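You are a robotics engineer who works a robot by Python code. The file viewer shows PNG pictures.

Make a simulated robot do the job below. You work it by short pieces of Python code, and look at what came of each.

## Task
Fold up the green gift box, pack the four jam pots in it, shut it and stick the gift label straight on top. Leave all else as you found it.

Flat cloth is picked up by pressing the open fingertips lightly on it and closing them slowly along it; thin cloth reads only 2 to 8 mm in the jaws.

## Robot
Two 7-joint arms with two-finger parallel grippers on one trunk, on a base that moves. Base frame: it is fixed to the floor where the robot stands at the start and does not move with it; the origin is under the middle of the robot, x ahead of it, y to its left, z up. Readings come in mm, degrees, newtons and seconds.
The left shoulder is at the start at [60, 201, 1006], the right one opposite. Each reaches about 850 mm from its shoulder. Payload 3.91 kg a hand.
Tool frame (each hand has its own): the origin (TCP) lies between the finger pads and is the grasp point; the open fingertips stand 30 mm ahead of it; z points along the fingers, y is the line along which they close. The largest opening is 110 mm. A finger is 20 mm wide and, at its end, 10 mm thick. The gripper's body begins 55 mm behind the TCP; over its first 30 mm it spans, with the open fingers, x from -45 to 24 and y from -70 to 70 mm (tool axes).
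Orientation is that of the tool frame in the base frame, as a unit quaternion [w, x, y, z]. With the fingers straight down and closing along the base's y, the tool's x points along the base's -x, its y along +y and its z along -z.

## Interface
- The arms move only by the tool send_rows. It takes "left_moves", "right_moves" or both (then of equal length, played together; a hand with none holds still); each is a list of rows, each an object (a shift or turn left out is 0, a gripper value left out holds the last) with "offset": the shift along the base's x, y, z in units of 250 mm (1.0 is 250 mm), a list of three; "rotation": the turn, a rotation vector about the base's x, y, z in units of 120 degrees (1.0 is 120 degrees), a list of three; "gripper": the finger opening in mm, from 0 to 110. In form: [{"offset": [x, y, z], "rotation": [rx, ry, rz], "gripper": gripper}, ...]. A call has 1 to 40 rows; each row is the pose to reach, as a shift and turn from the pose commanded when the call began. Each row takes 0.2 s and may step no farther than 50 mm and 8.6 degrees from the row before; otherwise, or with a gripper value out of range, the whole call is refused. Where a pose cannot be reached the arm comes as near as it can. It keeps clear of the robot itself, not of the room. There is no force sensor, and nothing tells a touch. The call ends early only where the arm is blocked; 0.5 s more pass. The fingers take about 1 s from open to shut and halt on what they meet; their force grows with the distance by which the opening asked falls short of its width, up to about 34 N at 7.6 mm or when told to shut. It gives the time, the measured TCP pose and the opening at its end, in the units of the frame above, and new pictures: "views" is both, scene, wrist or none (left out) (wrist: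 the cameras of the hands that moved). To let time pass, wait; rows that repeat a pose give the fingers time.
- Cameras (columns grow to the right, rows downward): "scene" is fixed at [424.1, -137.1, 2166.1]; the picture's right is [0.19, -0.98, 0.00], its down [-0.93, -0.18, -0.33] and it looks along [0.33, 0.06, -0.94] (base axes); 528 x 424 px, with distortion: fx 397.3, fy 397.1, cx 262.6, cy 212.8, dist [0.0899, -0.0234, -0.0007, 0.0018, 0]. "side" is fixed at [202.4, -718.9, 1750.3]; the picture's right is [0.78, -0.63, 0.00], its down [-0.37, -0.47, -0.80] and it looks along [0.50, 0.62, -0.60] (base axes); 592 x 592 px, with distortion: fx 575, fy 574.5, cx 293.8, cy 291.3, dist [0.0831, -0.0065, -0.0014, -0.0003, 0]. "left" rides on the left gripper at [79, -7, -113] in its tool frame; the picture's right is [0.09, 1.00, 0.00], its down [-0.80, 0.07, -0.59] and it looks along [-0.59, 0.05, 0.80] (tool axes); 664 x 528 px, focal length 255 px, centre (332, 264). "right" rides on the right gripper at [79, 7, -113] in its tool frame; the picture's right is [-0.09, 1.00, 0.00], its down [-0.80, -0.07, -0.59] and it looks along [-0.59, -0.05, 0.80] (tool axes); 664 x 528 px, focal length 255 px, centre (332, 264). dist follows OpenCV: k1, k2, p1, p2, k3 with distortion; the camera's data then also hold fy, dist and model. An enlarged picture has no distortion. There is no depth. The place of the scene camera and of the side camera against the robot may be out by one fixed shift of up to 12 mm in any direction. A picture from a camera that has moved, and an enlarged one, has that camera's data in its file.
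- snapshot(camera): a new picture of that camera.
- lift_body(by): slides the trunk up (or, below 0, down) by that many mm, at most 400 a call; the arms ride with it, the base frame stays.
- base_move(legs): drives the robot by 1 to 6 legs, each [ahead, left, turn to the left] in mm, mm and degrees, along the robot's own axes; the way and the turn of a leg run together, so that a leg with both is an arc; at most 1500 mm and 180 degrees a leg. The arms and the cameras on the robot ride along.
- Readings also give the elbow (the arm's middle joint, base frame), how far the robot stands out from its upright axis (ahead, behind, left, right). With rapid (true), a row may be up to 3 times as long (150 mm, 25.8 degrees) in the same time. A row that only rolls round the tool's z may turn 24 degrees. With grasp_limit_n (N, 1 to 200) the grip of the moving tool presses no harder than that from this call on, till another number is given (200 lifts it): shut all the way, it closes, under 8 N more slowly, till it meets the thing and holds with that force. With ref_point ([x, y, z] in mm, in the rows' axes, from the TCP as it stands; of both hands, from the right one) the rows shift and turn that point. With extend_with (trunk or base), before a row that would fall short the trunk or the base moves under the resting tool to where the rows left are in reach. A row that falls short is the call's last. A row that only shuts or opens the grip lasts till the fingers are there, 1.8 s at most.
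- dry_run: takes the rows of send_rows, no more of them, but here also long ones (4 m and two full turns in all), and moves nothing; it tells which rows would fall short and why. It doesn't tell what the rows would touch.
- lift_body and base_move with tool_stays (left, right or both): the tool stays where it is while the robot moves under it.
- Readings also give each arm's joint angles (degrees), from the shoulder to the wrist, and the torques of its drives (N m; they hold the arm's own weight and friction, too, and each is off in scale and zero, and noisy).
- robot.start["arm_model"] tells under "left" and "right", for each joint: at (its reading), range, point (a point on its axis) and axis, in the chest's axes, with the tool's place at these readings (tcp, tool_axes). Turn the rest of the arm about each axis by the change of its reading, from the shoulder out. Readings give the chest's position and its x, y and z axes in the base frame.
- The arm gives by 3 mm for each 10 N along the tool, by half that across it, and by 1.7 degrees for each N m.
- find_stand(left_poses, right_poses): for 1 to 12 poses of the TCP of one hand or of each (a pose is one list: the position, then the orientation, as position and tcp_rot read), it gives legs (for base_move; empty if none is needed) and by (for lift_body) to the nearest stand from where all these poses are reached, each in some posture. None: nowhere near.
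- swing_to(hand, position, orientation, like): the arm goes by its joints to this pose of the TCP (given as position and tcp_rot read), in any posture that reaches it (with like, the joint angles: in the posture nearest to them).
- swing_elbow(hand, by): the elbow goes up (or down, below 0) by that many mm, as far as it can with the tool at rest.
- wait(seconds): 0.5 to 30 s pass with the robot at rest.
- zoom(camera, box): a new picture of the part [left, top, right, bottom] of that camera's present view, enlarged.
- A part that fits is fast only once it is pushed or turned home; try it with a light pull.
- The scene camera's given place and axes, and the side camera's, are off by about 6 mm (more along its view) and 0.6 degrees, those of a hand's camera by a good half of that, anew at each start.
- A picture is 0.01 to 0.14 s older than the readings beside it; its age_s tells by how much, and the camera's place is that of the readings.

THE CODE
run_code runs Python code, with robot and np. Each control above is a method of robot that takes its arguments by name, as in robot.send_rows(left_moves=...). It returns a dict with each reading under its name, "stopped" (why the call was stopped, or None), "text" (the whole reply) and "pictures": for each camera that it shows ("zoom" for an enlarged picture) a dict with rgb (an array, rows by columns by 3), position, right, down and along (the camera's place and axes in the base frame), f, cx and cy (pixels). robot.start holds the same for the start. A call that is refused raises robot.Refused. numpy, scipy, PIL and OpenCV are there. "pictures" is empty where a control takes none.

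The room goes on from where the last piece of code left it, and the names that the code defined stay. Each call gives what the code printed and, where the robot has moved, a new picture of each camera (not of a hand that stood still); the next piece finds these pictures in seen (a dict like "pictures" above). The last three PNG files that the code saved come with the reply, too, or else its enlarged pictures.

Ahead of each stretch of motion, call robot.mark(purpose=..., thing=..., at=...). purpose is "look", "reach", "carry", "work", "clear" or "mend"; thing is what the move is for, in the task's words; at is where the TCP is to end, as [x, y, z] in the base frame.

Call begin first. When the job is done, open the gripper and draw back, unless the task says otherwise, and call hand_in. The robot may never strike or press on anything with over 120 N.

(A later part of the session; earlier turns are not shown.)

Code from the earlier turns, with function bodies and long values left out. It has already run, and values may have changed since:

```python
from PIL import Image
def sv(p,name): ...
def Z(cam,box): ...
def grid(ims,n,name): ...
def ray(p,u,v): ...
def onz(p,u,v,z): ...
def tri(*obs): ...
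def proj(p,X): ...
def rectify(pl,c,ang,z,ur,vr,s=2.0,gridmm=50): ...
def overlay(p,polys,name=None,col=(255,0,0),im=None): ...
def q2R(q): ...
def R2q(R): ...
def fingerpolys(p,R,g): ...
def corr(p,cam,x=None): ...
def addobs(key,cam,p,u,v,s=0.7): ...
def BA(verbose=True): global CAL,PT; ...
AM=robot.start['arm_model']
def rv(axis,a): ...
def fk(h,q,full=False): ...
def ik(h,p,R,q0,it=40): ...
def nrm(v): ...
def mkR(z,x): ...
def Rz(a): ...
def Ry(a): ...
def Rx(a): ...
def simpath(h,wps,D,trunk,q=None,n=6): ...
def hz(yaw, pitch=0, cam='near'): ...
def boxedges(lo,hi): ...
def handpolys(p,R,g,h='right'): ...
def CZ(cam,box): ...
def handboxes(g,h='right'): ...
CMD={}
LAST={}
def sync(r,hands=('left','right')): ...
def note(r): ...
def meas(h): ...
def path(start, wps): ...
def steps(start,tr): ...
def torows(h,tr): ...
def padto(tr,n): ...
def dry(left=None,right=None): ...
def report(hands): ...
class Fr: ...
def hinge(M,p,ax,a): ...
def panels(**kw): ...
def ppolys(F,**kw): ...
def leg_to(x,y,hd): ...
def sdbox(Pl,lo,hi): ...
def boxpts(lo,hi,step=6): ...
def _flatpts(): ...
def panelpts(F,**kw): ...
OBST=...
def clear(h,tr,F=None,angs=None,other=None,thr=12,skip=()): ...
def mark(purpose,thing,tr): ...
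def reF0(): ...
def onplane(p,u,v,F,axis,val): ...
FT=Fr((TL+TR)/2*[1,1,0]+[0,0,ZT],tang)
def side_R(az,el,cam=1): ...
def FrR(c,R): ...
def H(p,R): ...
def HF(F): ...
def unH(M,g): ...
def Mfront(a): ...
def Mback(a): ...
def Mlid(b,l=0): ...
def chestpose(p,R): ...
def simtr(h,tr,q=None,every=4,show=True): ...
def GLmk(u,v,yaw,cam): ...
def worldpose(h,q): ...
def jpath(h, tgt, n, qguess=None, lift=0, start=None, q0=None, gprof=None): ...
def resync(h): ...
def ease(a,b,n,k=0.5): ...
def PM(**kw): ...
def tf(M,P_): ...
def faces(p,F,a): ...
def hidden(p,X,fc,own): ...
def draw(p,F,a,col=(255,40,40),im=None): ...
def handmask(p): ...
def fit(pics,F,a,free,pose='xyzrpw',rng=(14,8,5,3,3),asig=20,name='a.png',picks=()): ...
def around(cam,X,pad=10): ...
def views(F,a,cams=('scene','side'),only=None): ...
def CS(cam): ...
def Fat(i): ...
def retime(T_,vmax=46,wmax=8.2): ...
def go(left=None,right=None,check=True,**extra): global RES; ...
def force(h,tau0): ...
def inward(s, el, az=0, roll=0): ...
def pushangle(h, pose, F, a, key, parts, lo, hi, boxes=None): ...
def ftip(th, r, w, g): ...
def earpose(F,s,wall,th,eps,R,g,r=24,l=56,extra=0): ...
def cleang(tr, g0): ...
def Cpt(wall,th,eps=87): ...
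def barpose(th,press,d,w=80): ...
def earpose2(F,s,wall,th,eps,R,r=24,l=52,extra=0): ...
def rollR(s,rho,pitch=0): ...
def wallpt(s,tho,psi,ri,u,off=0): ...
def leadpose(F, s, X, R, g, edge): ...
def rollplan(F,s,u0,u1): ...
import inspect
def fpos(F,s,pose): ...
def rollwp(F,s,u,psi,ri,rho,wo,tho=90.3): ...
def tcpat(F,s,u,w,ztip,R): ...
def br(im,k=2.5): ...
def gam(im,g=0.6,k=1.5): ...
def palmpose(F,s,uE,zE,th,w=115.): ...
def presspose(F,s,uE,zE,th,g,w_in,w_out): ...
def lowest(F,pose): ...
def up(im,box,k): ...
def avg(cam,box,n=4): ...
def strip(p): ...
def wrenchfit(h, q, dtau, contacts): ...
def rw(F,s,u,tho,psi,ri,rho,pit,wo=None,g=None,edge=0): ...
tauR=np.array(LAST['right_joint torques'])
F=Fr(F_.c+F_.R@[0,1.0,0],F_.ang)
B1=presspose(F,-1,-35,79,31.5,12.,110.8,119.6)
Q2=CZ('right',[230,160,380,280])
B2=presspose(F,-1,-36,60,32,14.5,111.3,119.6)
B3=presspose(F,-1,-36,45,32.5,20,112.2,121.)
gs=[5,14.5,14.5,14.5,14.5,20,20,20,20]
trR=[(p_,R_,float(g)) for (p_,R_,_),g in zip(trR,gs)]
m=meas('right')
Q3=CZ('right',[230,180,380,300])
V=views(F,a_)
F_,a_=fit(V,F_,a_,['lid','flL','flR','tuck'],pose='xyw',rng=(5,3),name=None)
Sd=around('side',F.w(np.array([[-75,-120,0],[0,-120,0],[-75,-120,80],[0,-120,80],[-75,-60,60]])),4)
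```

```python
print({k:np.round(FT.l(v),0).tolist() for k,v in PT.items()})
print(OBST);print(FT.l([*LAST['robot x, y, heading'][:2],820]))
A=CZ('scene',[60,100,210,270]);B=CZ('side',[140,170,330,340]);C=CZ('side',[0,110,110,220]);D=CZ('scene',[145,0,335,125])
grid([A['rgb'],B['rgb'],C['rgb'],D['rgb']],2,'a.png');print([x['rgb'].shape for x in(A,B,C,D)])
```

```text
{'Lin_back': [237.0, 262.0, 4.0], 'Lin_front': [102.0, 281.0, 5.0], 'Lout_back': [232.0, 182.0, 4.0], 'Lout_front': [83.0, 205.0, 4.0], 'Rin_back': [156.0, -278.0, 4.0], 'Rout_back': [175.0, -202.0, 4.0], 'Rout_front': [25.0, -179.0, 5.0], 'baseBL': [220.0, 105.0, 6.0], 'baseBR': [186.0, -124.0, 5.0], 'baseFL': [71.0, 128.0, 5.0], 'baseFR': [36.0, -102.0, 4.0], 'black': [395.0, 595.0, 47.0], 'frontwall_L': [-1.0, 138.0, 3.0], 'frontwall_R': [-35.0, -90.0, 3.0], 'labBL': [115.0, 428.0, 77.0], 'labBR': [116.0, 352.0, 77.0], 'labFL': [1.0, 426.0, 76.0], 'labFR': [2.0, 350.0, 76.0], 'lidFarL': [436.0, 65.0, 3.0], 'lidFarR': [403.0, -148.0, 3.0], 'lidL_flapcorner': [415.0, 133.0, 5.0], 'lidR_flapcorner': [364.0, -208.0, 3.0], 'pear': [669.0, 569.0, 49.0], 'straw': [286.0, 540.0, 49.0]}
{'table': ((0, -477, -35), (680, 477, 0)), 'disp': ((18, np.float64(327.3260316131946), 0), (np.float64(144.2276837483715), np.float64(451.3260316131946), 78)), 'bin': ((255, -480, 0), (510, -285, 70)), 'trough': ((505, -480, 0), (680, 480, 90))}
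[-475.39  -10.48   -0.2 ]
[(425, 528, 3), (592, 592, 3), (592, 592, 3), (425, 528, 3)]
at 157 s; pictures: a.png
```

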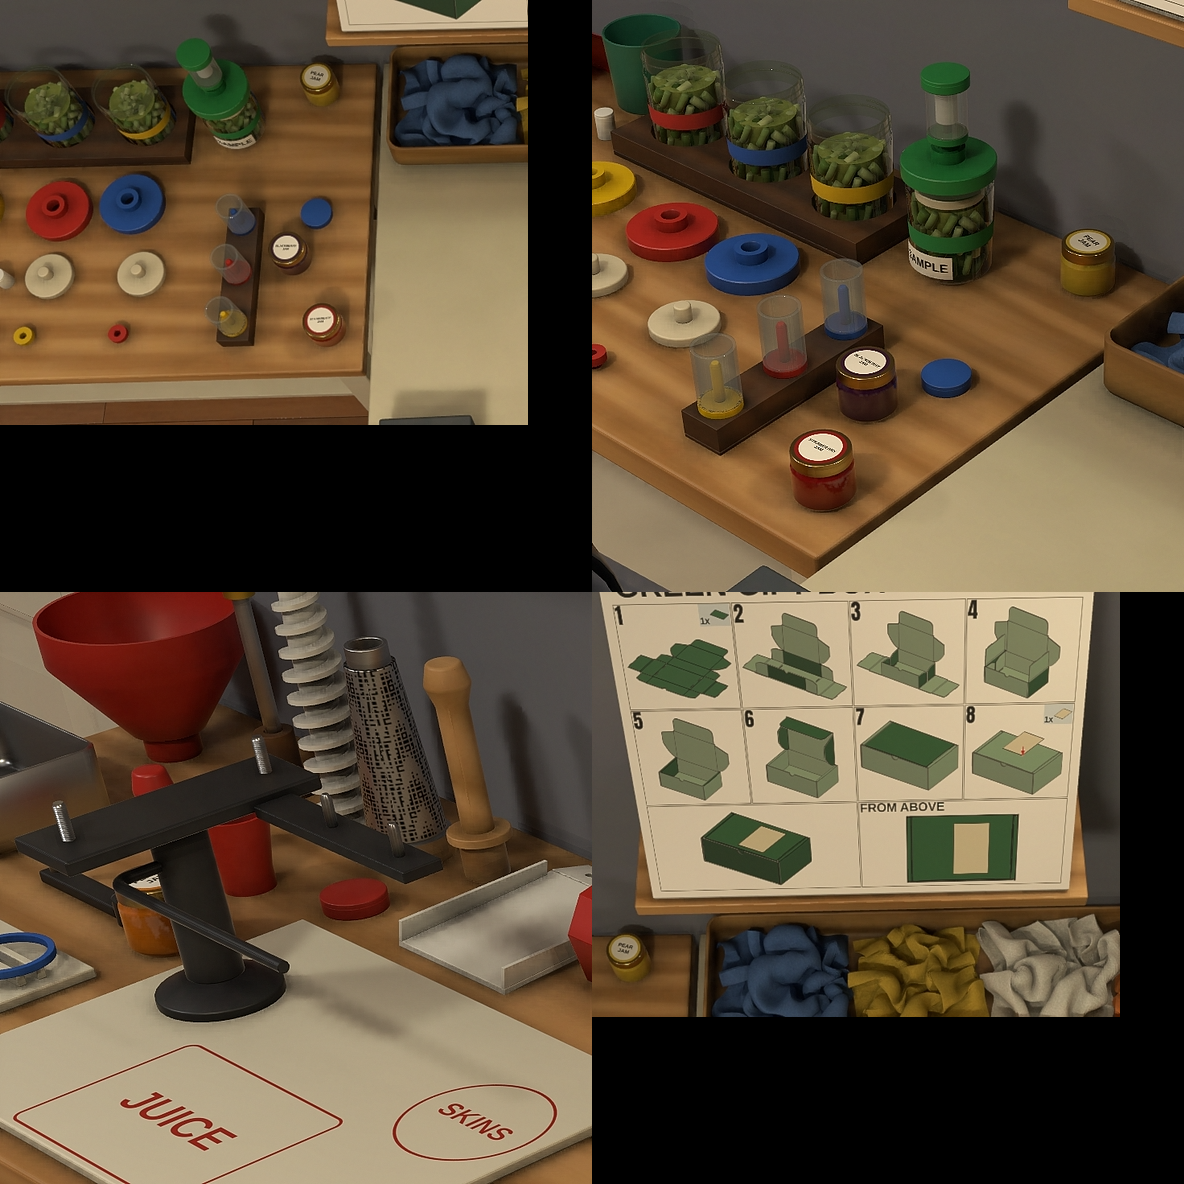

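```python
np.set_printoptions(precision=1,suppress=True)
def T2(n,a,b):
    X,e=tri((A,*a),(B,b[0]-592,b[1]));PT[n]=X;print(n,FT.l(X),round(e,1))
T2('benchFR',(366,376),(817,563));T2('shelfFL',(327,44),(1069,10))
T2('rackFL',(217,340),(683,410));T2('rackFR',(252,340),(718,428));T2('rackBR',(265,208),(884,327))
T2('tubeY',(222,313),(712,345));T2('tubeR',(228,257),(780,305));T2('tubeB',(235,208),(843,268))
T2('sampTop',(194,54),(945,72));T2('sampLid',(216,88),(948,160));T2('bluecap',(316,212),(947,374))
T2('straw',(321,321),(820,447));T2('black',(286,249),(865,362));T2('pear',(315,77),(1088,241))
print('bench edge',FT.l(onz(A,0,381,822)),'back',FT.l(onz(A,375,66,822)))
for n,u,v,z in(('orange lid',150,882,870),('orange foot',152,940,822),('stand base',220,985,832),('mat FL',0,1050,826),('mat back',328,921,826),('red cup',245,880,822),('red cap',355,897,832),('ring tray',95,968,826)):
    print(n,FT.l(onz(C,u,v-592,z)))
sc=CS('scene');print(proj(sc,onz(C,150,882-592,870)))
Lf=CS('left');Image.fromarray(gam(Lf['rgb'],0.7,1.2)).save('a.png')
```

```text
benchFR [219.4 483.2   3.4] 1.2
shelfFL [516.9 471.1 362.5] 0.8
rackFL [268.3 685.8  28.1] 0.3
rackFR [264.  635.6  36. ] 1.1
rackBR [461.5 634.5  33. ] 1.9
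tubeY [284.3 656.7  98.4] 0.2
tubeR [362.4 657.   97.5] 1.1
tubeB [432.6 652.1 101.7] 0.6
sampTop [607.6 686.3 209.7] 0.1
sampLid [610.2 688.8 118.6] 0.6
bluecap [465.2 566.2   9.7] 0.1
straw [284.7 538.5  51. ] 0.0
black [392.3 593.3  50.3] 0.6
pear [668.7 569.9  48.4] 0.8
bench edge [225.8 988.9   1.8] back [713.8 491.7   1.8]
orange lid [ 448.  1620.2   49.8]
orange foot [ 448.  1640.7    1.8]
stand base [ 429.  1525.1   11.8]
mat FL [ 295.9 1562.9    5.8]
mat back [ 535.8 1566.8    5.8]
red cup [ 542.  1677.3    1.8]
red cap [ 563.  1573.3   11.8]
ring tray [ 396.9 1623.1    5.8]
[[-170.6  191. ]]
at 157 s; pictures: a.png
```

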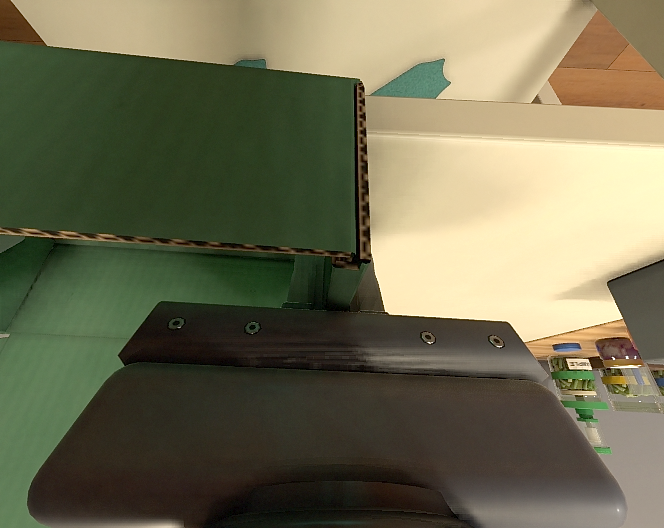

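```python
def robF():
    x,y,h=LAST['robot x, y, heading'];return Fr(np.array([x,y,0.]),h)
F=F_;RB=robF();pr,Rr_,_=CMD['right']
Rs=F.R@rollR(-1,0,29)
cen=np.ravel(F.w([F.l(pr)[0],-115.5,F.l(pr)[2]]))
Rpark=RB.R@Rz(10)@rollR(-1,0,22);ppark=np.ravel(RB.w([300,-370,985]))
trR=path('right',[(cen-18*Rs[:,2],Rs,28.,2),(cen-100*Rs[:,2],Rs,34.,4),(ppark,Rpark,75.,8)]);trR=cleang(trR,20.)
F1=Fr(np.ravel(FT.w([115,110,2.8])),FT.ang);Fh=Fr(F.c+F.R@[-2.5,0,0],8.4)
pl,Rl,_=CMD['left'];p1=np.ravel(F1.w(Fh.l(pl)));R1=F1.R@Fh.R.T@Rl
trL=[CMD['left']]*5+path('left',[(p1+[0,0,0.5],R1,0.,9)])
clear('right',trR[:7],F,a_,other=('left',[meas('left')]));print(steps('right',trR),steps('left',trL))
dry(left=trL,right=trR);simtr('left',trL[5:],every=4);simtr('right',trR,every=4)
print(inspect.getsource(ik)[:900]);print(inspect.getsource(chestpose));print(AM['left']['rg'],AM['right']['rg'])
```

```text
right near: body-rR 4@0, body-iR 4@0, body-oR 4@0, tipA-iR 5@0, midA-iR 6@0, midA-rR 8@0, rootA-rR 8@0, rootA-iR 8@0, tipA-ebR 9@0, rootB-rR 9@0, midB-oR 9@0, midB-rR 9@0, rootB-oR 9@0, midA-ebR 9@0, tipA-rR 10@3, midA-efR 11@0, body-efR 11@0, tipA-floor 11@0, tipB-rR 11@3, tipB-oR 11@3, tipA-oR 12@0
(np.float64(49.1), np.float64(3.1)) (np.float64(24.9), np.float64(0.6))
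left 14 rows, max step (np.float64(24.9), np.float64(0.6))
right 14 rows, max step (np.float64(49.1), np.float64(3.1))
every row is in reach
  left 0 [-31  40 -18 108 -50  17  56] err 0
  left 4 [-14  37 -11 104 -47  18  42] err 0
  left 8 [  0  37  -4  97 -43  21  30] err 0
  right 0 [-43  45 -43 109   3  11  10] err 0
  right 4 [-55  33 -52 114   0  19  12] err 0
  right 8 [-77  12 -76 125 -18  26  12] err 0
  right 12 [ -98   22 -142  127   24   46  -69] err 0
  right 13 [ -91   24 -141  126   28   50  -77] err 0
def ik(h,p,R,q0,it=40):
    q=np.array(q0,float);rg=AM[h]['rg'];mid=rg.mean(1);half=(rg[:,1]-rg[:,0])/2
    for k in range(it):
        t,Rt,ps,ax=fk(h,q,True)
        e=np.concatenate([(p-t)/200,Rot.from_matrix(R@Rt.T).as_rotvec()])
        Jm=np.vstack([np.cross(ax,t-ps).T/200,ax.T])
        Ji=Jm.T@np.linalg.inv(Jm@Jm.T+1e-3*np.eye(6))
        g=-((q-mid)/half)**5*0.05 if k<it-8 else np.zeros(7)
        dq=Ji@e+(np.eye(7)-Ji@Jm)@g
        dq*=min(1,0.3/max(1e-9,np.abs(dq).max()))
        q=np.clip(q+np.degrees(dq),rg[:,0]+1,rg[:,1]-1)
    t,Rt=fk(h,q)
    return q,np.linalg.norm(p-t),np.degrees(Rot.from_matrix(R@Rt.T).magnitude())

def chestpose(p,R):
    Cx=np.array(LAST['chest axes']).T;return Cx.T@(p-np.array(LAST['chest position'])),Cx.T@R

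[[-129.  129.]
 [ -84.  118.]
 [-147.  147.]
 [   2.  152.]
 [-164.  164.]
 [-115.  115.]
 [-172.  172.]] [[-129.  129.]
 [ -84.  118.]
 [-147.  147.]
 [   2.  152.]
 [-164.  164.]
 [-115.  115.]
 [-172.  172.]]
at 157 s; pictures: scene, side
```

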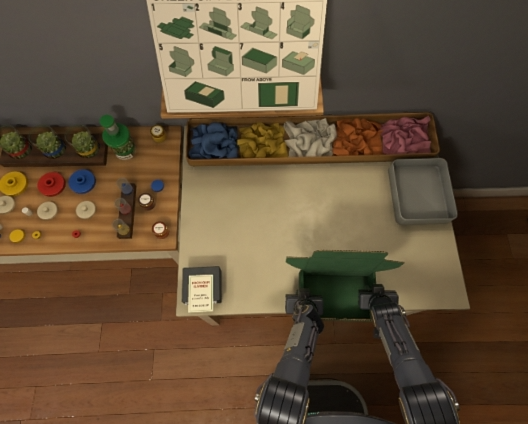

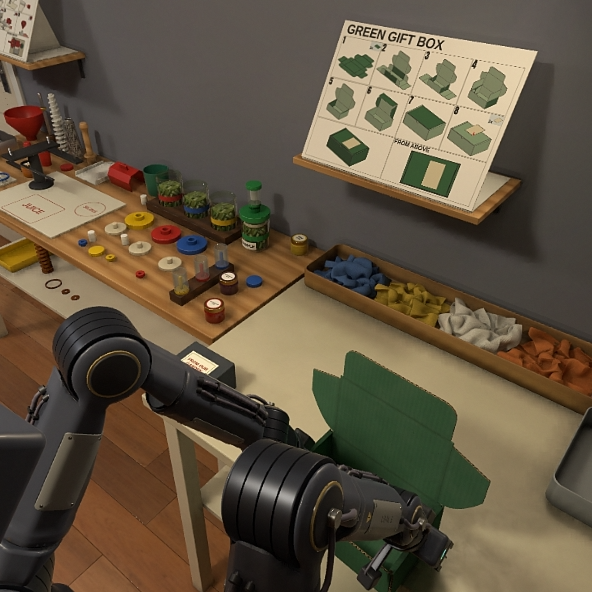

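```python
for pos,yaw,pit in(([390,-430,985],-20,12),([400,-420,985],-15,5),([420,-420,985],0,10)):
    Rpark=RB.R@Rz(yaw)@rollR(-1,0,pit);ppark=np.ravel(RB.w(pos))
    trR=path('right',[(cen-18*Rs[:,2],Rs,28.,2),(cen-100*Rs[:,2]+[0,0,8],Rs,34.,4),(ppark,Rpark,75.,8)]);trR=cleang(trR,20.)
    print(pos,steps('right',trR));simtr('right',trR,every=3)
```

```text
[390, -430, 985] (np.float64(51.8), np.float64(4.3))
  right 0 [-43  45 -43 109   3  11  10] err 0
  right 3 [-51  35 -48 113   1  16  11] err 0
  right 6 [-62  27 -59 116  -4  24  13] err 0
  right 9 [-60  13 -70 116 -12  36   8] err 0
  right 12 [-42   9 -72 106  -8  49  -7] err 0
  right 13 [-38  10 -72 104  -6  51 -11] err 0
[400, -420, 985] (np.float64(49.6), np.float64(4.8))
  right 0 [-43  45 -43 109   3  11  10] err 0
  right 3 [-51  35 -49 113   1  16  11] err 0
  right 6 [-62  27 -58 115  -4  24  13] err 0
  right 9 [-54  15 -64 112  -8  40   3] err 0
  right 12 [-33  15 -64 100  -3  57 -15] err 0
  right 13 [-29  16 -64  98  -1  59 -18] err 0
[420, -420, 985] (np.float64(48.7), np.float64(3.4))
  right 0 [-43  45 -43 109   3  11  10] err 0
  right 3 [-51  35 -49 113   1  16  11] err 0
  right 6 [-61  27 -57 115  -4  24  12] err 0
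  right 9 [-48  14 -59 112  -7  38  -5] err 0
  right 12 [-27  14 -58 100   0  53 -30] err 0
  right 13 [-23  15 -57  97   1  55 -33] err 0
at 157 s; pictures: none, as the robot has not moved
```

```python
Rpark=RB.R@Rz(-12)@rollR(-1,0,6);ppark=np.ravel(RB.w([410,-420,985]))
trR=path('right',[(cen-18*Rs[:,2],Rs,28.,2),(cen-100*Rs[:,2]+[0,0,8],Rs,34.,4),(ppark,Rpark,78.,9)]);trR=cleang(trR,20.)
trL=[CMD['left']]*5+path('left',[(p1+[0,0,0.5],R1,0.,10)])
mark('carry','green gift box',trL);go(left=trL,right=trR)
V=views(F1,a_);F_,a_=fit(V,F1,a_,['front','back','lid','flL','flR','tuck'],pose='xyw',rng=(12,6,3,3),name='b.png')
print(FT.l(F_.c),fpos(F_,1,meas('left')))
X=F_.w(np.array([[-75,-120,0],[75,-120,0],[-75,-120,80],[75,-120,80],[0,-60,0]]))
grid([gam(around('scene',X,4)['rgb'],0.5,1.6),gam(CZ('left',[0,130,260,336])['rgb'],0.6,1.6)],2,'a.png')
```

```text
t 161.2 rows 15
left p [671.4 -55.2 863.5] dp [ 1.5 -2.  -2.7] dR [-0.2  0.3  0.8] g 9.2 q [ -1  38  -5  97 -42  21  30] tau [-7.37, -8.88, 0.94, -5.17, 0.06, -0.51, 0.06]
right p [ 637.  -736.1  984.9] dp [-1.7  0.3 -0.1] dR [-0.3 -1.1 -0.4] g 78.4 q [-30  16 -64  98   0  57 -20] tau [-2.7, -4.18, 0.25, -6.14, -0.02, -0.07, 0.02]
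fit: n 273 med 0.44 c [ 700.9 -167.   823. ] rpy [ 0.   0.  13.2] {'front': (88.4, 34), 'back': (88.4, 0), 'lid': (-0.2, 0), 'flL': (-6.2, 48), 'flR': (1.1, 48), 'tuck': (-1.1, 85)}
[116.3 109.9   2.8] in u10.7 w110.8 z13.9 | out w120.0 z13.9 | g9.2
at 161 s; pictures: scene, right, left, side, b.png, a.png
```

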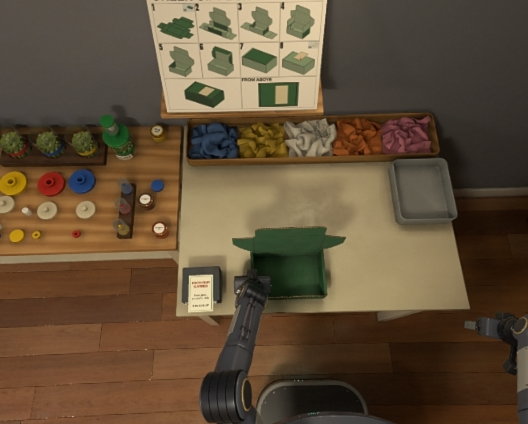

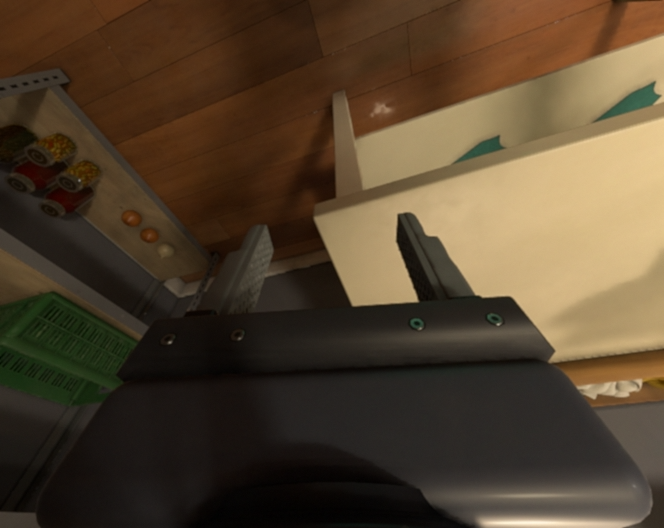

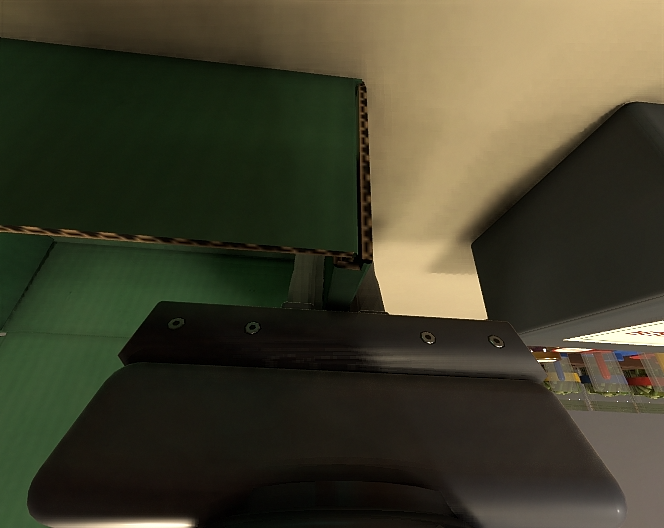

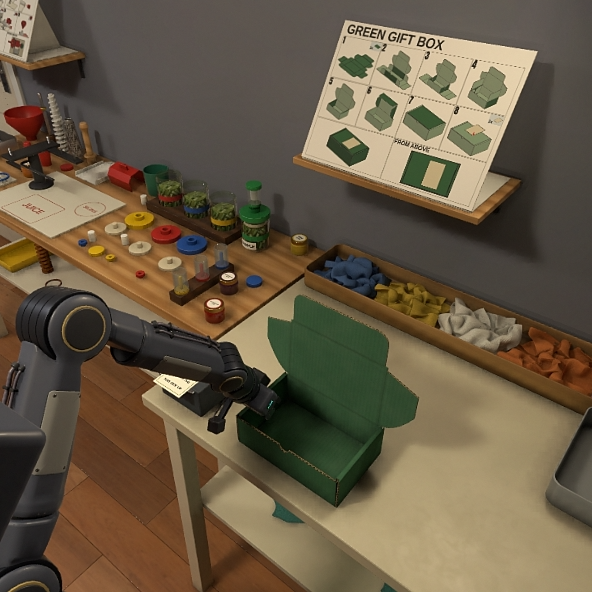

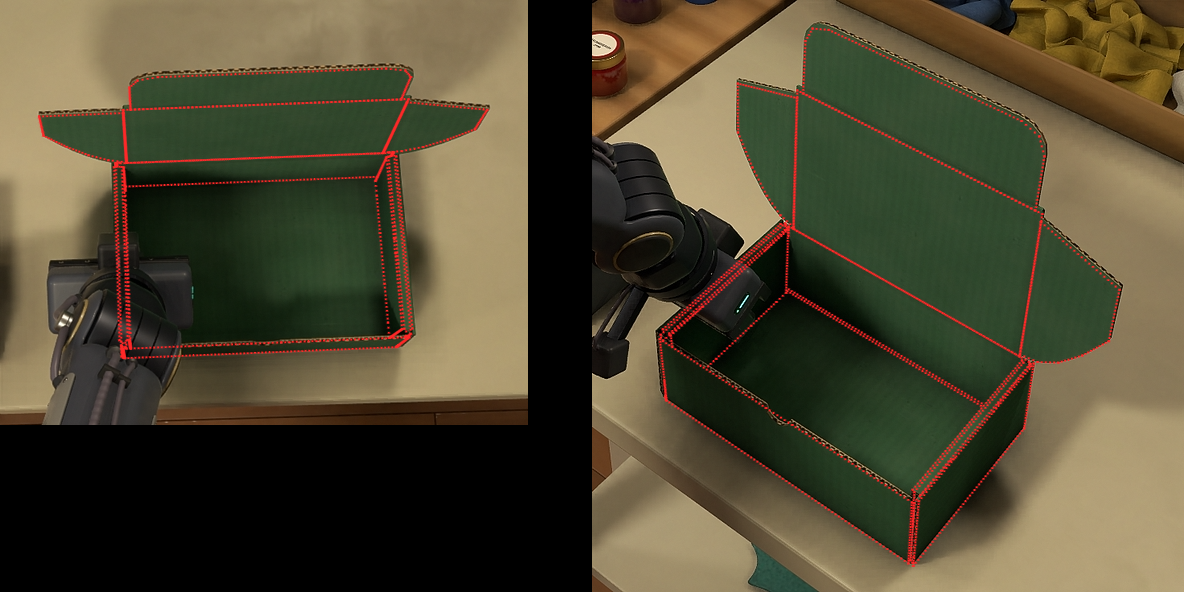

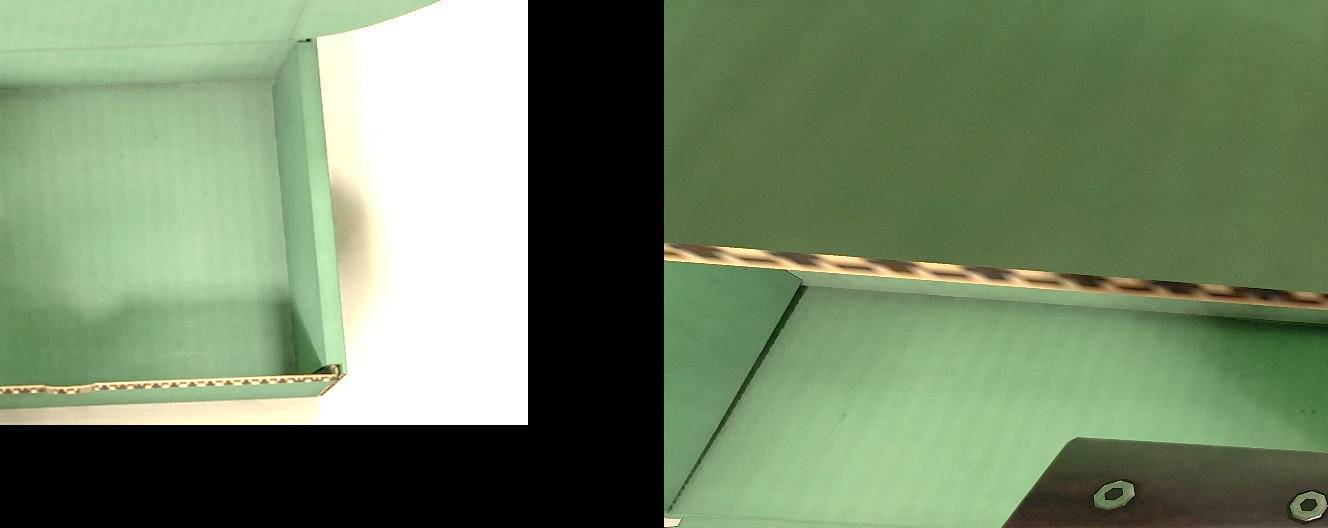

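```python
FB=F_
def stand(u,v,dh=0): return Fr(np.array([*np.ravel(FT.w([u,v,0]))[:2],0.]),FT.ang+dh)
def at_stand(pose,St):
    RB=robF();return (np.ravel(RB.w(St.l(pose[0]))),RB.R@St.R.T@pose[1],pose[2])
def gR(az,pit): return FT.R@Rz(az)@rollR(1,0,pit)
def potpose(X,az,pit,back=0,g=78.,zt=862.):
    R=gR(az,pit);return (np.array([X[0],X[1],zt])-back*R[:,2],R,g)
SLOT={k:np.ravel(FB.w(v)) for k,v in dict(FR=[-31,-45,0],FL=[-31,45,0],BR=[29,-45,0],BL=[29,45,0]).items()}
S2=stand(-335,320)
q=np.array(LAST['left_joint angles'])
for n,ps in(('pre',potpose(PT['straw'],0,20,130)),('straw',potpose(PT['straw'],0,20)),('FR',potpose(SLOT['FR'],0.7,20)),('FRup',potpose(SLOT['FR'],0.7,20,zt=980)),('black',potpose(PT['black'],55,20)),('blackup',potpose(PT['black'],55,20,zt=980)),('FL',potpose(SLOT['FL'],0.7,20))):
    p,R,g=at_stand(ps,S2);q1,e,er=ik('left',*chestpose(p,R),q,80);print(n,np.round(q1),round(e+er,1))
OBST.update(bench=((222,484,-35),(715,2400,2)),rack=((262,634,0),(465,688,34)),tubes=((260,633,0),(456,681,102)),cap=((443,544,0),(488,589,11)),sample=((565,642,0),(655,734,212)),shelf=((515,-100,360),(740,473,700)),wall=((735,-1000,-100),(900,2500,1500)))
def cyl(X,r=26.5,h=50): c=np.ravel(FT.l(X));return ((c[0]-r,c[1]-r,0),(c[0]+r,c[1]+r,h))
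for az in(45,55,70,90):
    print(az,end=' ');OB0=dict(OBST);OBST['straw']=cyl(PT['straw']);clear('left',[potpose(PT['black'],az,20,b,70.) for b in(0,20,40,60,90)],thr=25);OBST.pop('straw')
```

```text
pre [ -1.  29.   7.  86. -32.  51.  20.] 0.0
straw [  2.  45.   3.  82. -37.  37.  23.] 0.0
FR [-59.  70.  -4.  66. -30.  54.  75.] 0.0
FRup [-60.  62.  -2.  58. -28.  69.  69.] 0.0
black [ -4.  71. -15.  31. -23.  68.  61.] 0.0
blackup [ -6.  70. -14.  11. -23.  87.  54.] 0.0
FL [-57.  59.  -7.  87. -33.  43.  76.] 0.0
45 left near: tipA-tubes -6@0, tipA-rack -5@0, midA-tubes -5@0, body-tubes -0@0, midA-rack 2@0, rootA-tubes 5@0, tipB-cap 8@0, tipA-bench 8@0, tipB-bench 8@0
55 left near: tipA-tubes -2@0, tipA-rack -1@0, midA-tubes 1@0, body-tubes 3@0, midA-rack 4@0, tipB-cap 7@0, tipA-bench 8@0, tipB-bench 8@0, rootA-tubes 12@0, midB-cap 24@0
70 left near: tipB-cap 6@0, tipA-tubes 6@0, tipA-rack 7@0, tipA-bench 8@0, tipB-bench 8@0, midA-tubes 11@0, midA-rack 12@0, body-tubes 16@0, midB-cap 21@0, rootA-tubes 24@0
90 left near: tipB-cap 8@0, tipA-bench 8@0, tipB-bench 8@0, midB-cap 20@0, tipB-tubes 20@0, tipA-tubes 20@0, tipB-rack 21@0, tipA-rack 21@0
at 161 s; pictures: none, as the robot has not moved
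```

```python
S2=stand(-295,335)
for n,ps in(('black',potpose(PT['black'],80,15)),('blackup',potpose(PT['black']+FT.R@[-10,-20,0],80,15,zt=930)),('FR',potpose(SLOT['FR'],0.7,20))):
    p,R,g=at_stand(ps,S2);q1,e,er=ik('left',*chestpose(p,R),q,80);print(n,np.round(q1),round(e+er,1))
pre=at_stand(potpose(PT['straw'],0,20,135),S2);print(FT.l(pre[0]))
pl,Rl,_=CMD['left'];pl=meas('left')[0]*[0,0,1]+pl*[1,1,0]
trL=path('left',[(pl+[0,0,1.5],Rl,26.,2),(pl-92*Rl[:,2]+[0,0,12],Rl,32.,4),pre+(4,)]);trL=cleang([(p,R,26. if i<2 else g) for i,(p,R,g) in enumerate(trL)],0.)
clear('left',trL[2:],FB,a_,thr=15);print(steps('left',trL))
# what the hands pass while the base drives
RB=robF()
def ride(pose,St,n=12):
    out=[]
    for t in np.linspace(0,1,n):
        Ft=Fr(RB.c+(St.c-RB.c)*t,RB.ang+(St.ang-RB.ang)*t);out.append((np.ravel(Ft.w(RB.l(pose[0]))),Ft.R@RB.R.T@pose[1],pose[2]))
    return out
clear('left',ride(pre,S2),FB,a_,thr=40);clear('right',ride(CMD['right'],S2),FB,a_,thr=40)
print(leg_to(*S2.c[:2],S2.ang))
```

```text
black [ -8.  69. -22.  36. -15.  74.  83.] 0.0
blackup [-12.  64. -23.  36. -15.  81.  84.] 0.0
FR [-64.  70.  -4.  68. -30.  54.  80.] 0.0
[ 59.2 190.1 168.7]
left near: midB-iL 4@1, midB-rL 4@1, tipB-iL 4@1, tipB-rL 4@1, midB-efL 7@1, tipB-efL 7@1, tipB-ebL 8@0, midB-ebL 9@0, midB-oL 10@1, tipB-oL 10@1, rootB-rL 13@0, rootB-iL 13@0, tipA-oL 14@0, midA-oL 14@0, midA-rL 14@0
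(np.float64(34.2), np.float64(2.7))
left near: 
right near: 
[179.45663081414565, 346.15553777070403, 0.2904372895358911]
at 161 s; pictures: none, as the robot has not moved
```

```python
mark('clear','green gift box',trL);go(left=trL)
def drive(St,purpose,thing,hand,via=()):
    RB=robF();at=np.ravel(St.w(RB.l(CMD[hand][0])));robot.mark(purpose=purpose,thing=thing,at=[round(float(x),1) for x in at])
    x0=list(LAST['robot x, y, heading']);legs=[]
    for Q in list(via)+[St]:
        legs.append(leg_to(*Q.c[:2],Q.ang));LAST['robot x, y, heading']=[Q.c[0],Q.c[1],Q.ang]
    LAST['robot x, y, heading']=x0
    r=robot.base_move(legs=legs);note(r);sync(r);print('t',r['time_s'],r['stopped'],'base FT',FT.l([*LAST['robot x, y, heading'][:2],820]),LAST['robot x, y, heading'][2]);return r
r=drive(S2,'reach','strawberry jam pot','left')
print(FT.l(CMD['left'][0]),FT.l(CMD['right'][0]))
def circ(X,r,z=None,n=40):
    t=np.linspace(0,2*np.pi,n);return np.stack([X[0]+r*np.cos(t),X[1]+r*np.sin(t),np.full(n,X[2] if z is None else z)],1)
Lf=CS('left');Lz=CZ('left',[200,90,470,305])
polys=[circ(PT[k],25.5,870) for k in('straw','black','pear')]+[circ(PT['straw'],25.5,822)]
grid([overlay(Lf,polys),overlay(Lz,polys)],2,'a.png')
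```

```text
t 164.4 rows 10
left p [ 629.5 -102.5  986.8] dp [ 1.7 -1.4 -2.1] dR [ 0.3 -0.   0.8] g 78.4 q [ -7  23   3  96 -32  48  26] tau [-5.82, -6.88, 1.25, -5.82, 0.04, -0.42, 0.02]
t 167.2 None base FT [-298.9  347.2   -0.2] 12.5
[234.3 542.9 165.1] [111.8 -79.  164.7]
at 167 s; pictures: scene, right, left, side, a.png
```

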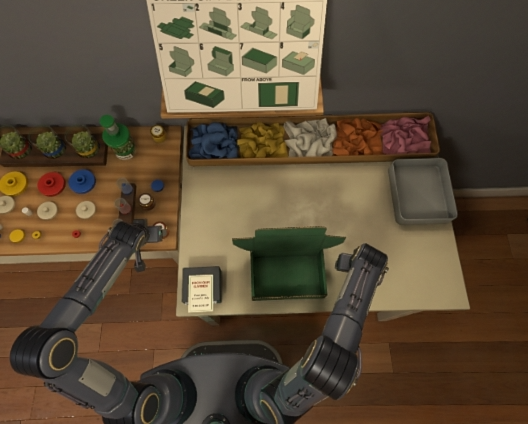

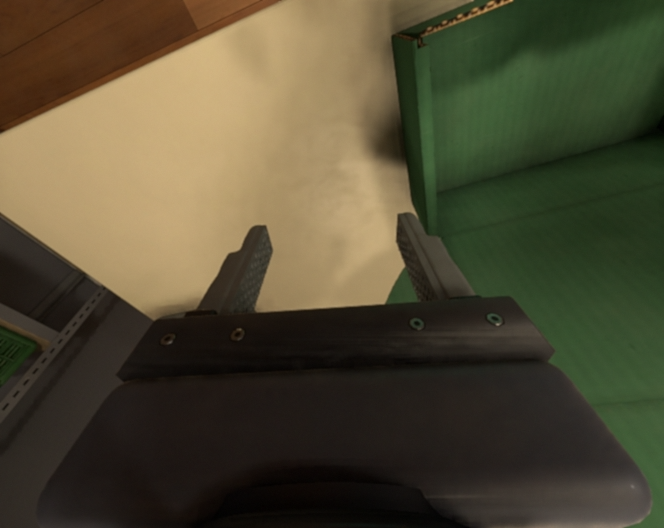

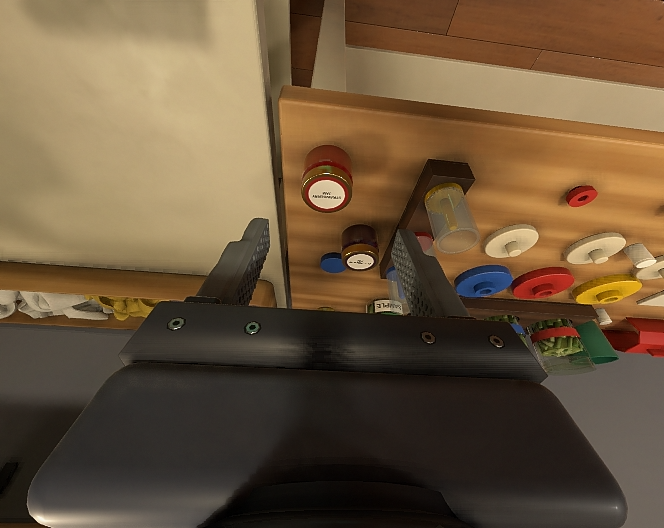

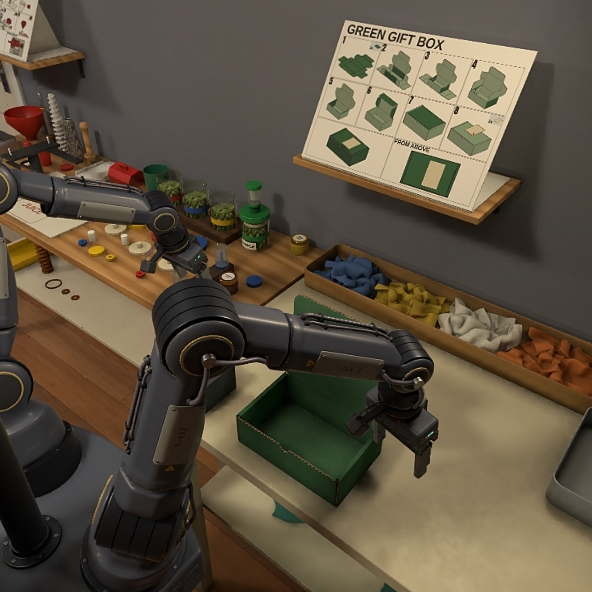

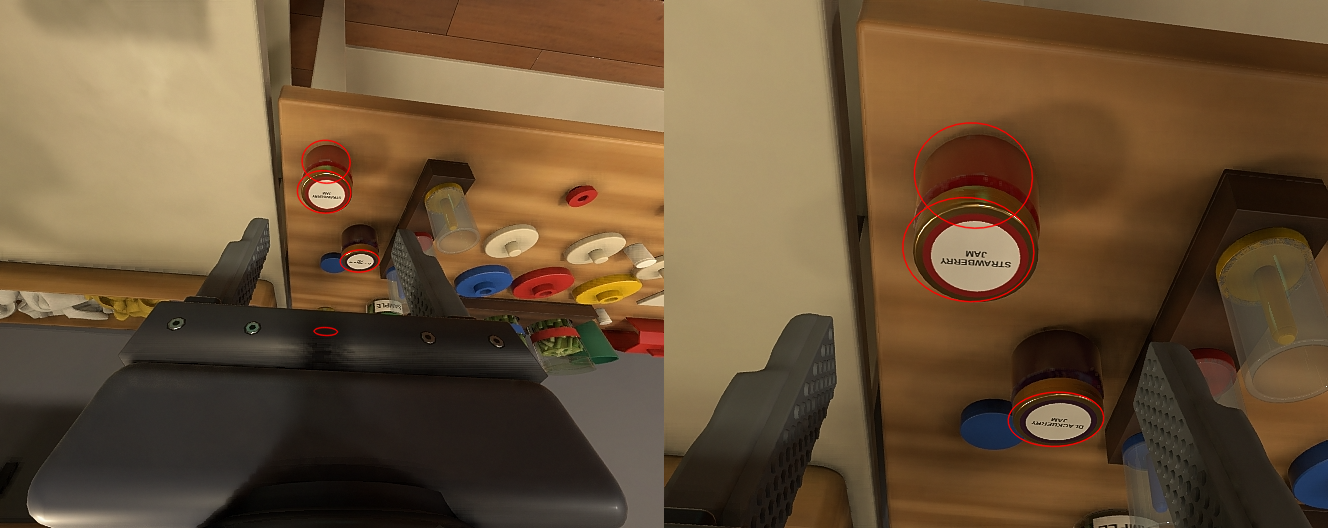

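```python
G=potpose(PT['straw']+FT.R@[0,1,0],0,20,g=74.)
trL=path('left',[(G[0]-45*G[1][:,2],G[1],78.,4),G+(3,)]);trL=[(p,R,78. if i<5 else 70.) for i,(p,R,g) in enumerate(trL)]+[(G[0],G[1],0.)]
clear('left',trL,thr=15)
mark('reach','strawberry jam pot',trL);go(left=trL,grasp_limit_n=20)
print(FT.l(meas('left')[0]),FT.l(PT['straw']))
```

```text
left near: tipA-bench 8@6, tipB-bench 8@6
t 170.3 rows 8
left p [772.7 287.5 863.5] dp [ 0.4 -1.3  1.5] dR [-0.1 -0.1  0.1] g 51.3 q [ -4  41  -2  92 -36  32  28] tau [-7.14, -8.49, 1.51, -4.98, 0.15, -0.41, 0.03]
[284.7 538.1  43.3] [284.7 538.5  51. ]
at 170 s; pictures: scene, left, side
```

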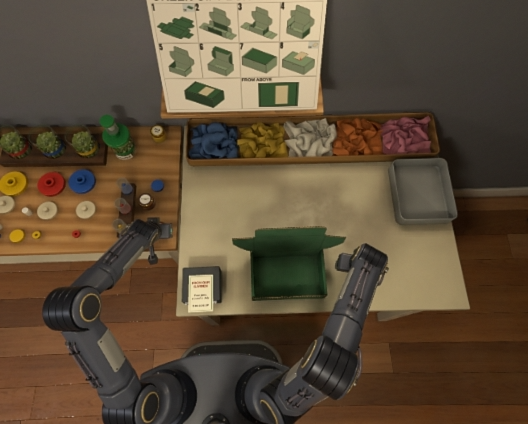

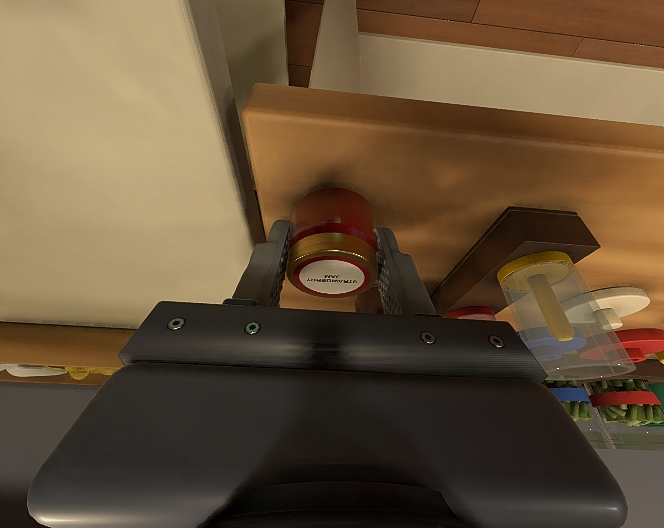

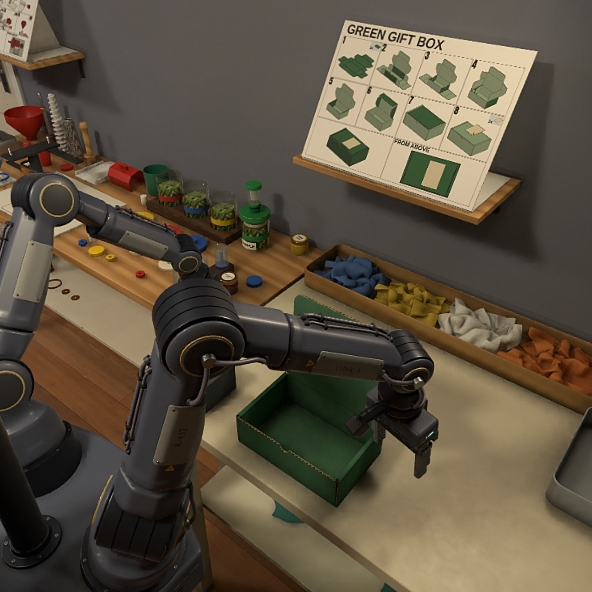

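```python
def W_(u,v,z): return np.ravel(FT.w([u,v,z]))
def potclear(tr,off=42,F=None):
    best={};t=np.linspace(0,2*np.pi,24)
    for i,(p,R,g) in enumerate(tr):
        X=np.vstack([circ(p,26.5,p[2]-off+h,24) for h in(0,16,32,48)])
        for on,(l2,h2) in OBST.items():
            if on in('table','bench'): continue
            d=sdbox(FT.l(X),l2,h2).min()
            if d<best.get(on,(30,))[0]: best[on]=(round(d),i)
        for on,Y in panelpts(FB,**a_).items():
            if on=='floor': continue
            d=np.hypot(np.maximum(np.linalg.norm(Y[:,:2]-p[:2],axis=1)-26.5,0),np.maximum(np.abs(Y[:,2]-(p[2]-off+24))-24,0)).min()
            if d<best.get(on,(30,))[0]: best[on]=(round(d),i)
    print('pot near',best)
Pp=potpose(SLOT['FR'],0.7,20,g=0.,zt=862.3);c=FT.l(Pp[0]);print(c)
Rg=CMD['left'][1]
trL=path('left',[(W_(275,532,95),Rg,0.,3),(W_(150,400,162),Rg,0.,5),(W_(c[0]+8,c[1]+110,162),Pp[1],0.,6),(W_(c[0]+2,c[1]+6,128),Pp[1],0.,4),(Pp[0]+[0,0,14],Pp[1],0.,4),Pp+(2,)])
OBST['black']=cyl(PT['black']);clear('left',trL,FB,a_,other=('right',[meas('right')]),thr=25);potclear(trL);print(steps('left',trL));dry(left=trL)
```

```text
[85.9 64.6 42.1]
left near: tipB-floor 8@23, tipA-floor 8@23, body-front 10@23, tipA-table 10@23, tipB-table 10@23, body-iR 11@23, body-rR 11@23, body-efR 16@23, body-oR 16@23, rootA-front 17@23, rootB-front 17@23, midA-front 20@23, midB-front 20@23, tipA-bench 22@0, tipB-bench 22@0
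pot near {'front': (17, 23)}
(np.float64(47.8), np.float64(0.2))
left 24 rows, max step (np.float64(47.8), np.float64(0.2))
every row is in reach
at 170 s; pictures: scene, side
```

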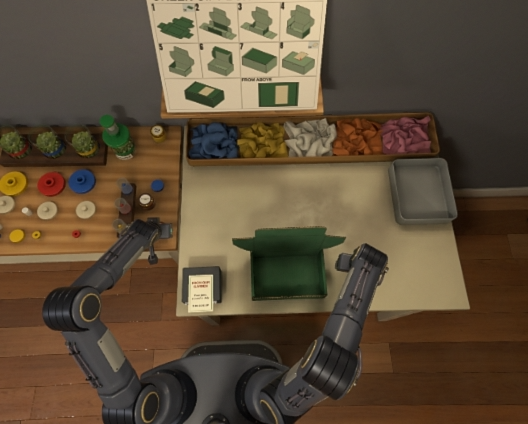

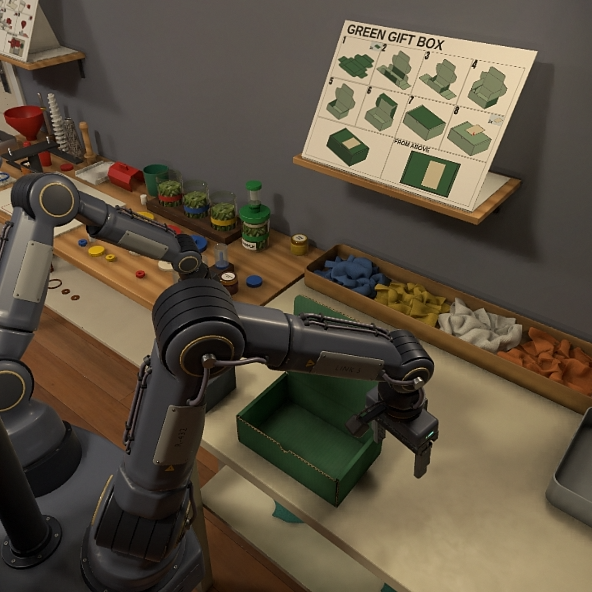

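```python
tauL=np.array(LAST['left_joint torques'])
mark('carry','strawberry jam pot',trL);go(left=trL)
print(FB.l(meas('left')[0]))
```

```text
t 175.6 rows 25
left p [ 682.2 -218.5  865.4] dp [ 1.3 -0.7  3.1] dR [-0.2 -0.2 -0.2] g 51.3 q [-59  70   6  66 -40  58  84] tau [-3.89, -9.23, -0.08, -4.65, 0.12, -0.24, 0.03]
[-29.9 -45.9  42.4]
at 176 s; pictures: scene, left, side
```

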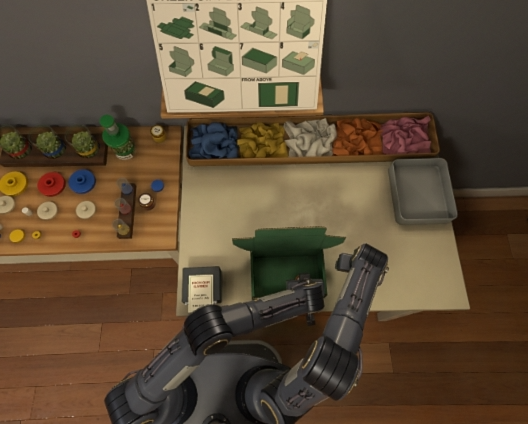

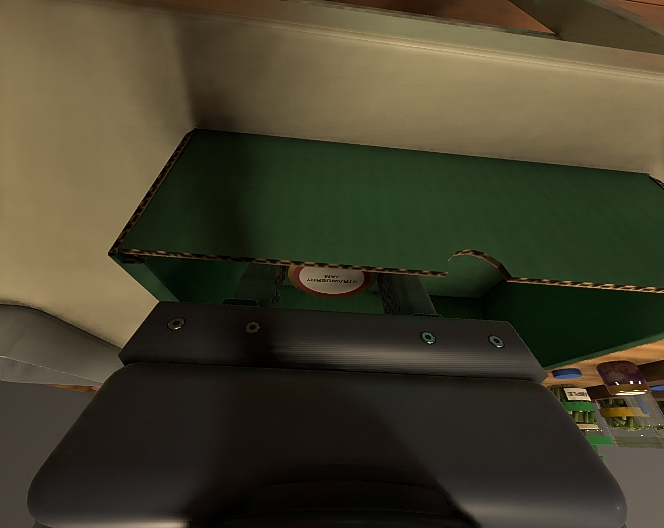

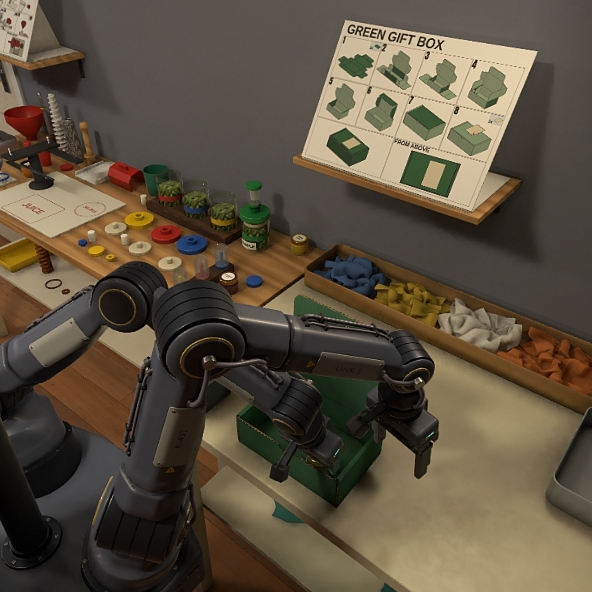

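```python
OBST.pop('black',None)
p0,R0_,_=CMD['left'];c=FT.l(p0)
G=potpose(PT['black']+FT.R@[0,0,0],80,15,g=70.,zt=862.5);cg=FT.l(G[0])
rel=[(p0-[0,0,1.],R0_,63.)]
tr1=path(rel[0],[(p0+FT.R@[-4,2,50],R0_,63.,2),(W_(c[0]+2,c[1]+60,150),gR(6,20),70.,4),(W_(150,380,170),gR(45,18),72.,8),(W_(cg[0]-22,cg[1]-38,135),G[1],72.,6),(G[0]-42*G[1][:,2],G[1],72.,3),(G[0],G[1],72.,3)])
tr1=[(p,R,63. if i<5 else 72.) for i,(p,R,g) in enumerate(tr1)]
trL=rel+tr1+[(G[0],G[1],0.)]
clear('left',trL[1:-1],FB,a_,other=('right',[meas('right')]),thr=22);print(steps('left',trL));dry(left=trL);simtr('left',trL,every=5)
```

```text
left near: tipB-cap 5@25, tipA-bench 9@25, tipB-bench 9@25, tipA-tubes 15@25, tipA-rack 16@25, midA-tubes 19@25, midA-rack 20@25, midB-rR 20@0, midB-iR 20@0, body-tubes 21@25, midB-cap 21@25
(np.float64(59.3), np.float64(7.8))
left 28 rows, max step (np.float64(59.3), np.float64(7.8))
every row is in reach
  left 0 [-59  71   5  67 -39  57  84] err 0
  left 5 [-59  58   6  71 -36  66  82] err 0
  left 10 [-53  43  -1  87 -33  65  89] err 0
  left 15 [-41  32 -13  93 -31  65  94] err 0
  left 20 [-14  62 -20  36 -18  84  86] err 0
  left 25 [ -8  70 -20  33 -16  77  84] err 0
  left 27 [ -8  70 -21  33 -16  76  84] err 0
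at 176 s; pictures: scene, side
```

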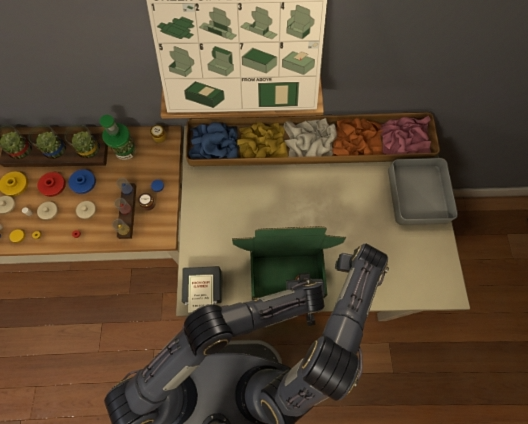

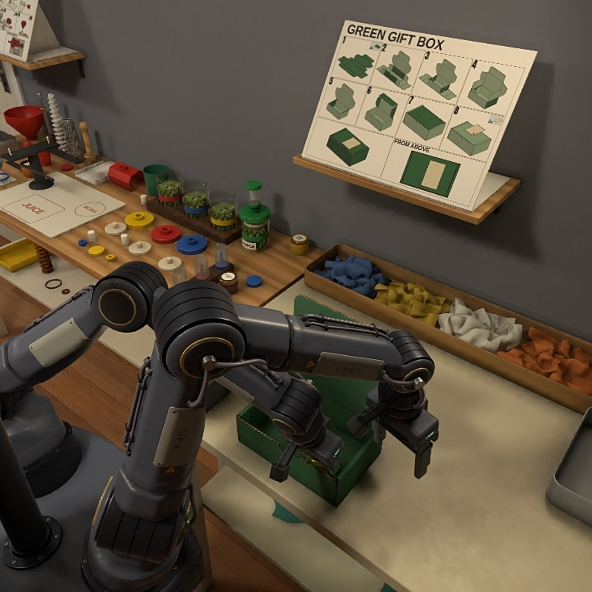

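```python
def rt(h,tr,start=None):
    sv=CMD[h]
    if start is not None: CMD[h]=start
    out=retime({h:tr})[h];CMD[h]=sv;return out
rel=[(p0,R0_,63.)]
tr1=path(rel[0],[(p0+FT.R@[-4,2,50],R0_,63.,3),(W_(c[0]+2,c[1]+60,150),gR(6,20),70.,4),(W_(150,380,170),gR(45,18),72.,9),(W_(cg[0]-22,cg[1]-38,135),G[1],72.,8),(G[0]-42*G[1][:,2],G[1],72.,3),(G[0],G[1],72.,3)])
tr1=rt('left',tr1,rel[0]);tr1=[(p,R,63. if i<6 else 69.) for i,(p,R,g) in enumerate(tr1)]
mark('clear','strawberry jam pot',rel+tr1[:3]);go(left=rel)
mark('reach','blackberry jam pot',tr1);go(left=tr1+[(G[0],G[1],0.)])
print(FT.l(meas('left')[0]),FT.l(PT['black']))
```

```text
t 176.6 rows 1
left p [ 682.7 -217.6  860.9] dp [ 1.8  0.2 -1.4] dR [-0.1 -0.1 -0.1] g 63.2 q [-59  71   6  67 -40  57  84] tau [-5.35, -12.23, 0.02, -5.72, -0.12, -0.18, 0.06]
t 184.2 rows 31
left p [866.  365.5 862. ] dp [ 0.2  0.8 -0.5] dR [ 0.  -0.3  0.1] g 50.8 q [ -6  69 -15  35 -22  75  86] tau [-10.31, -12.74, -1.2, -6.47, -0.11, -0.11, 0.08]
[392.7 594.1  41.8] [392.3 593.3  50.3]
at 184 s; pictures: scene, left, side
```

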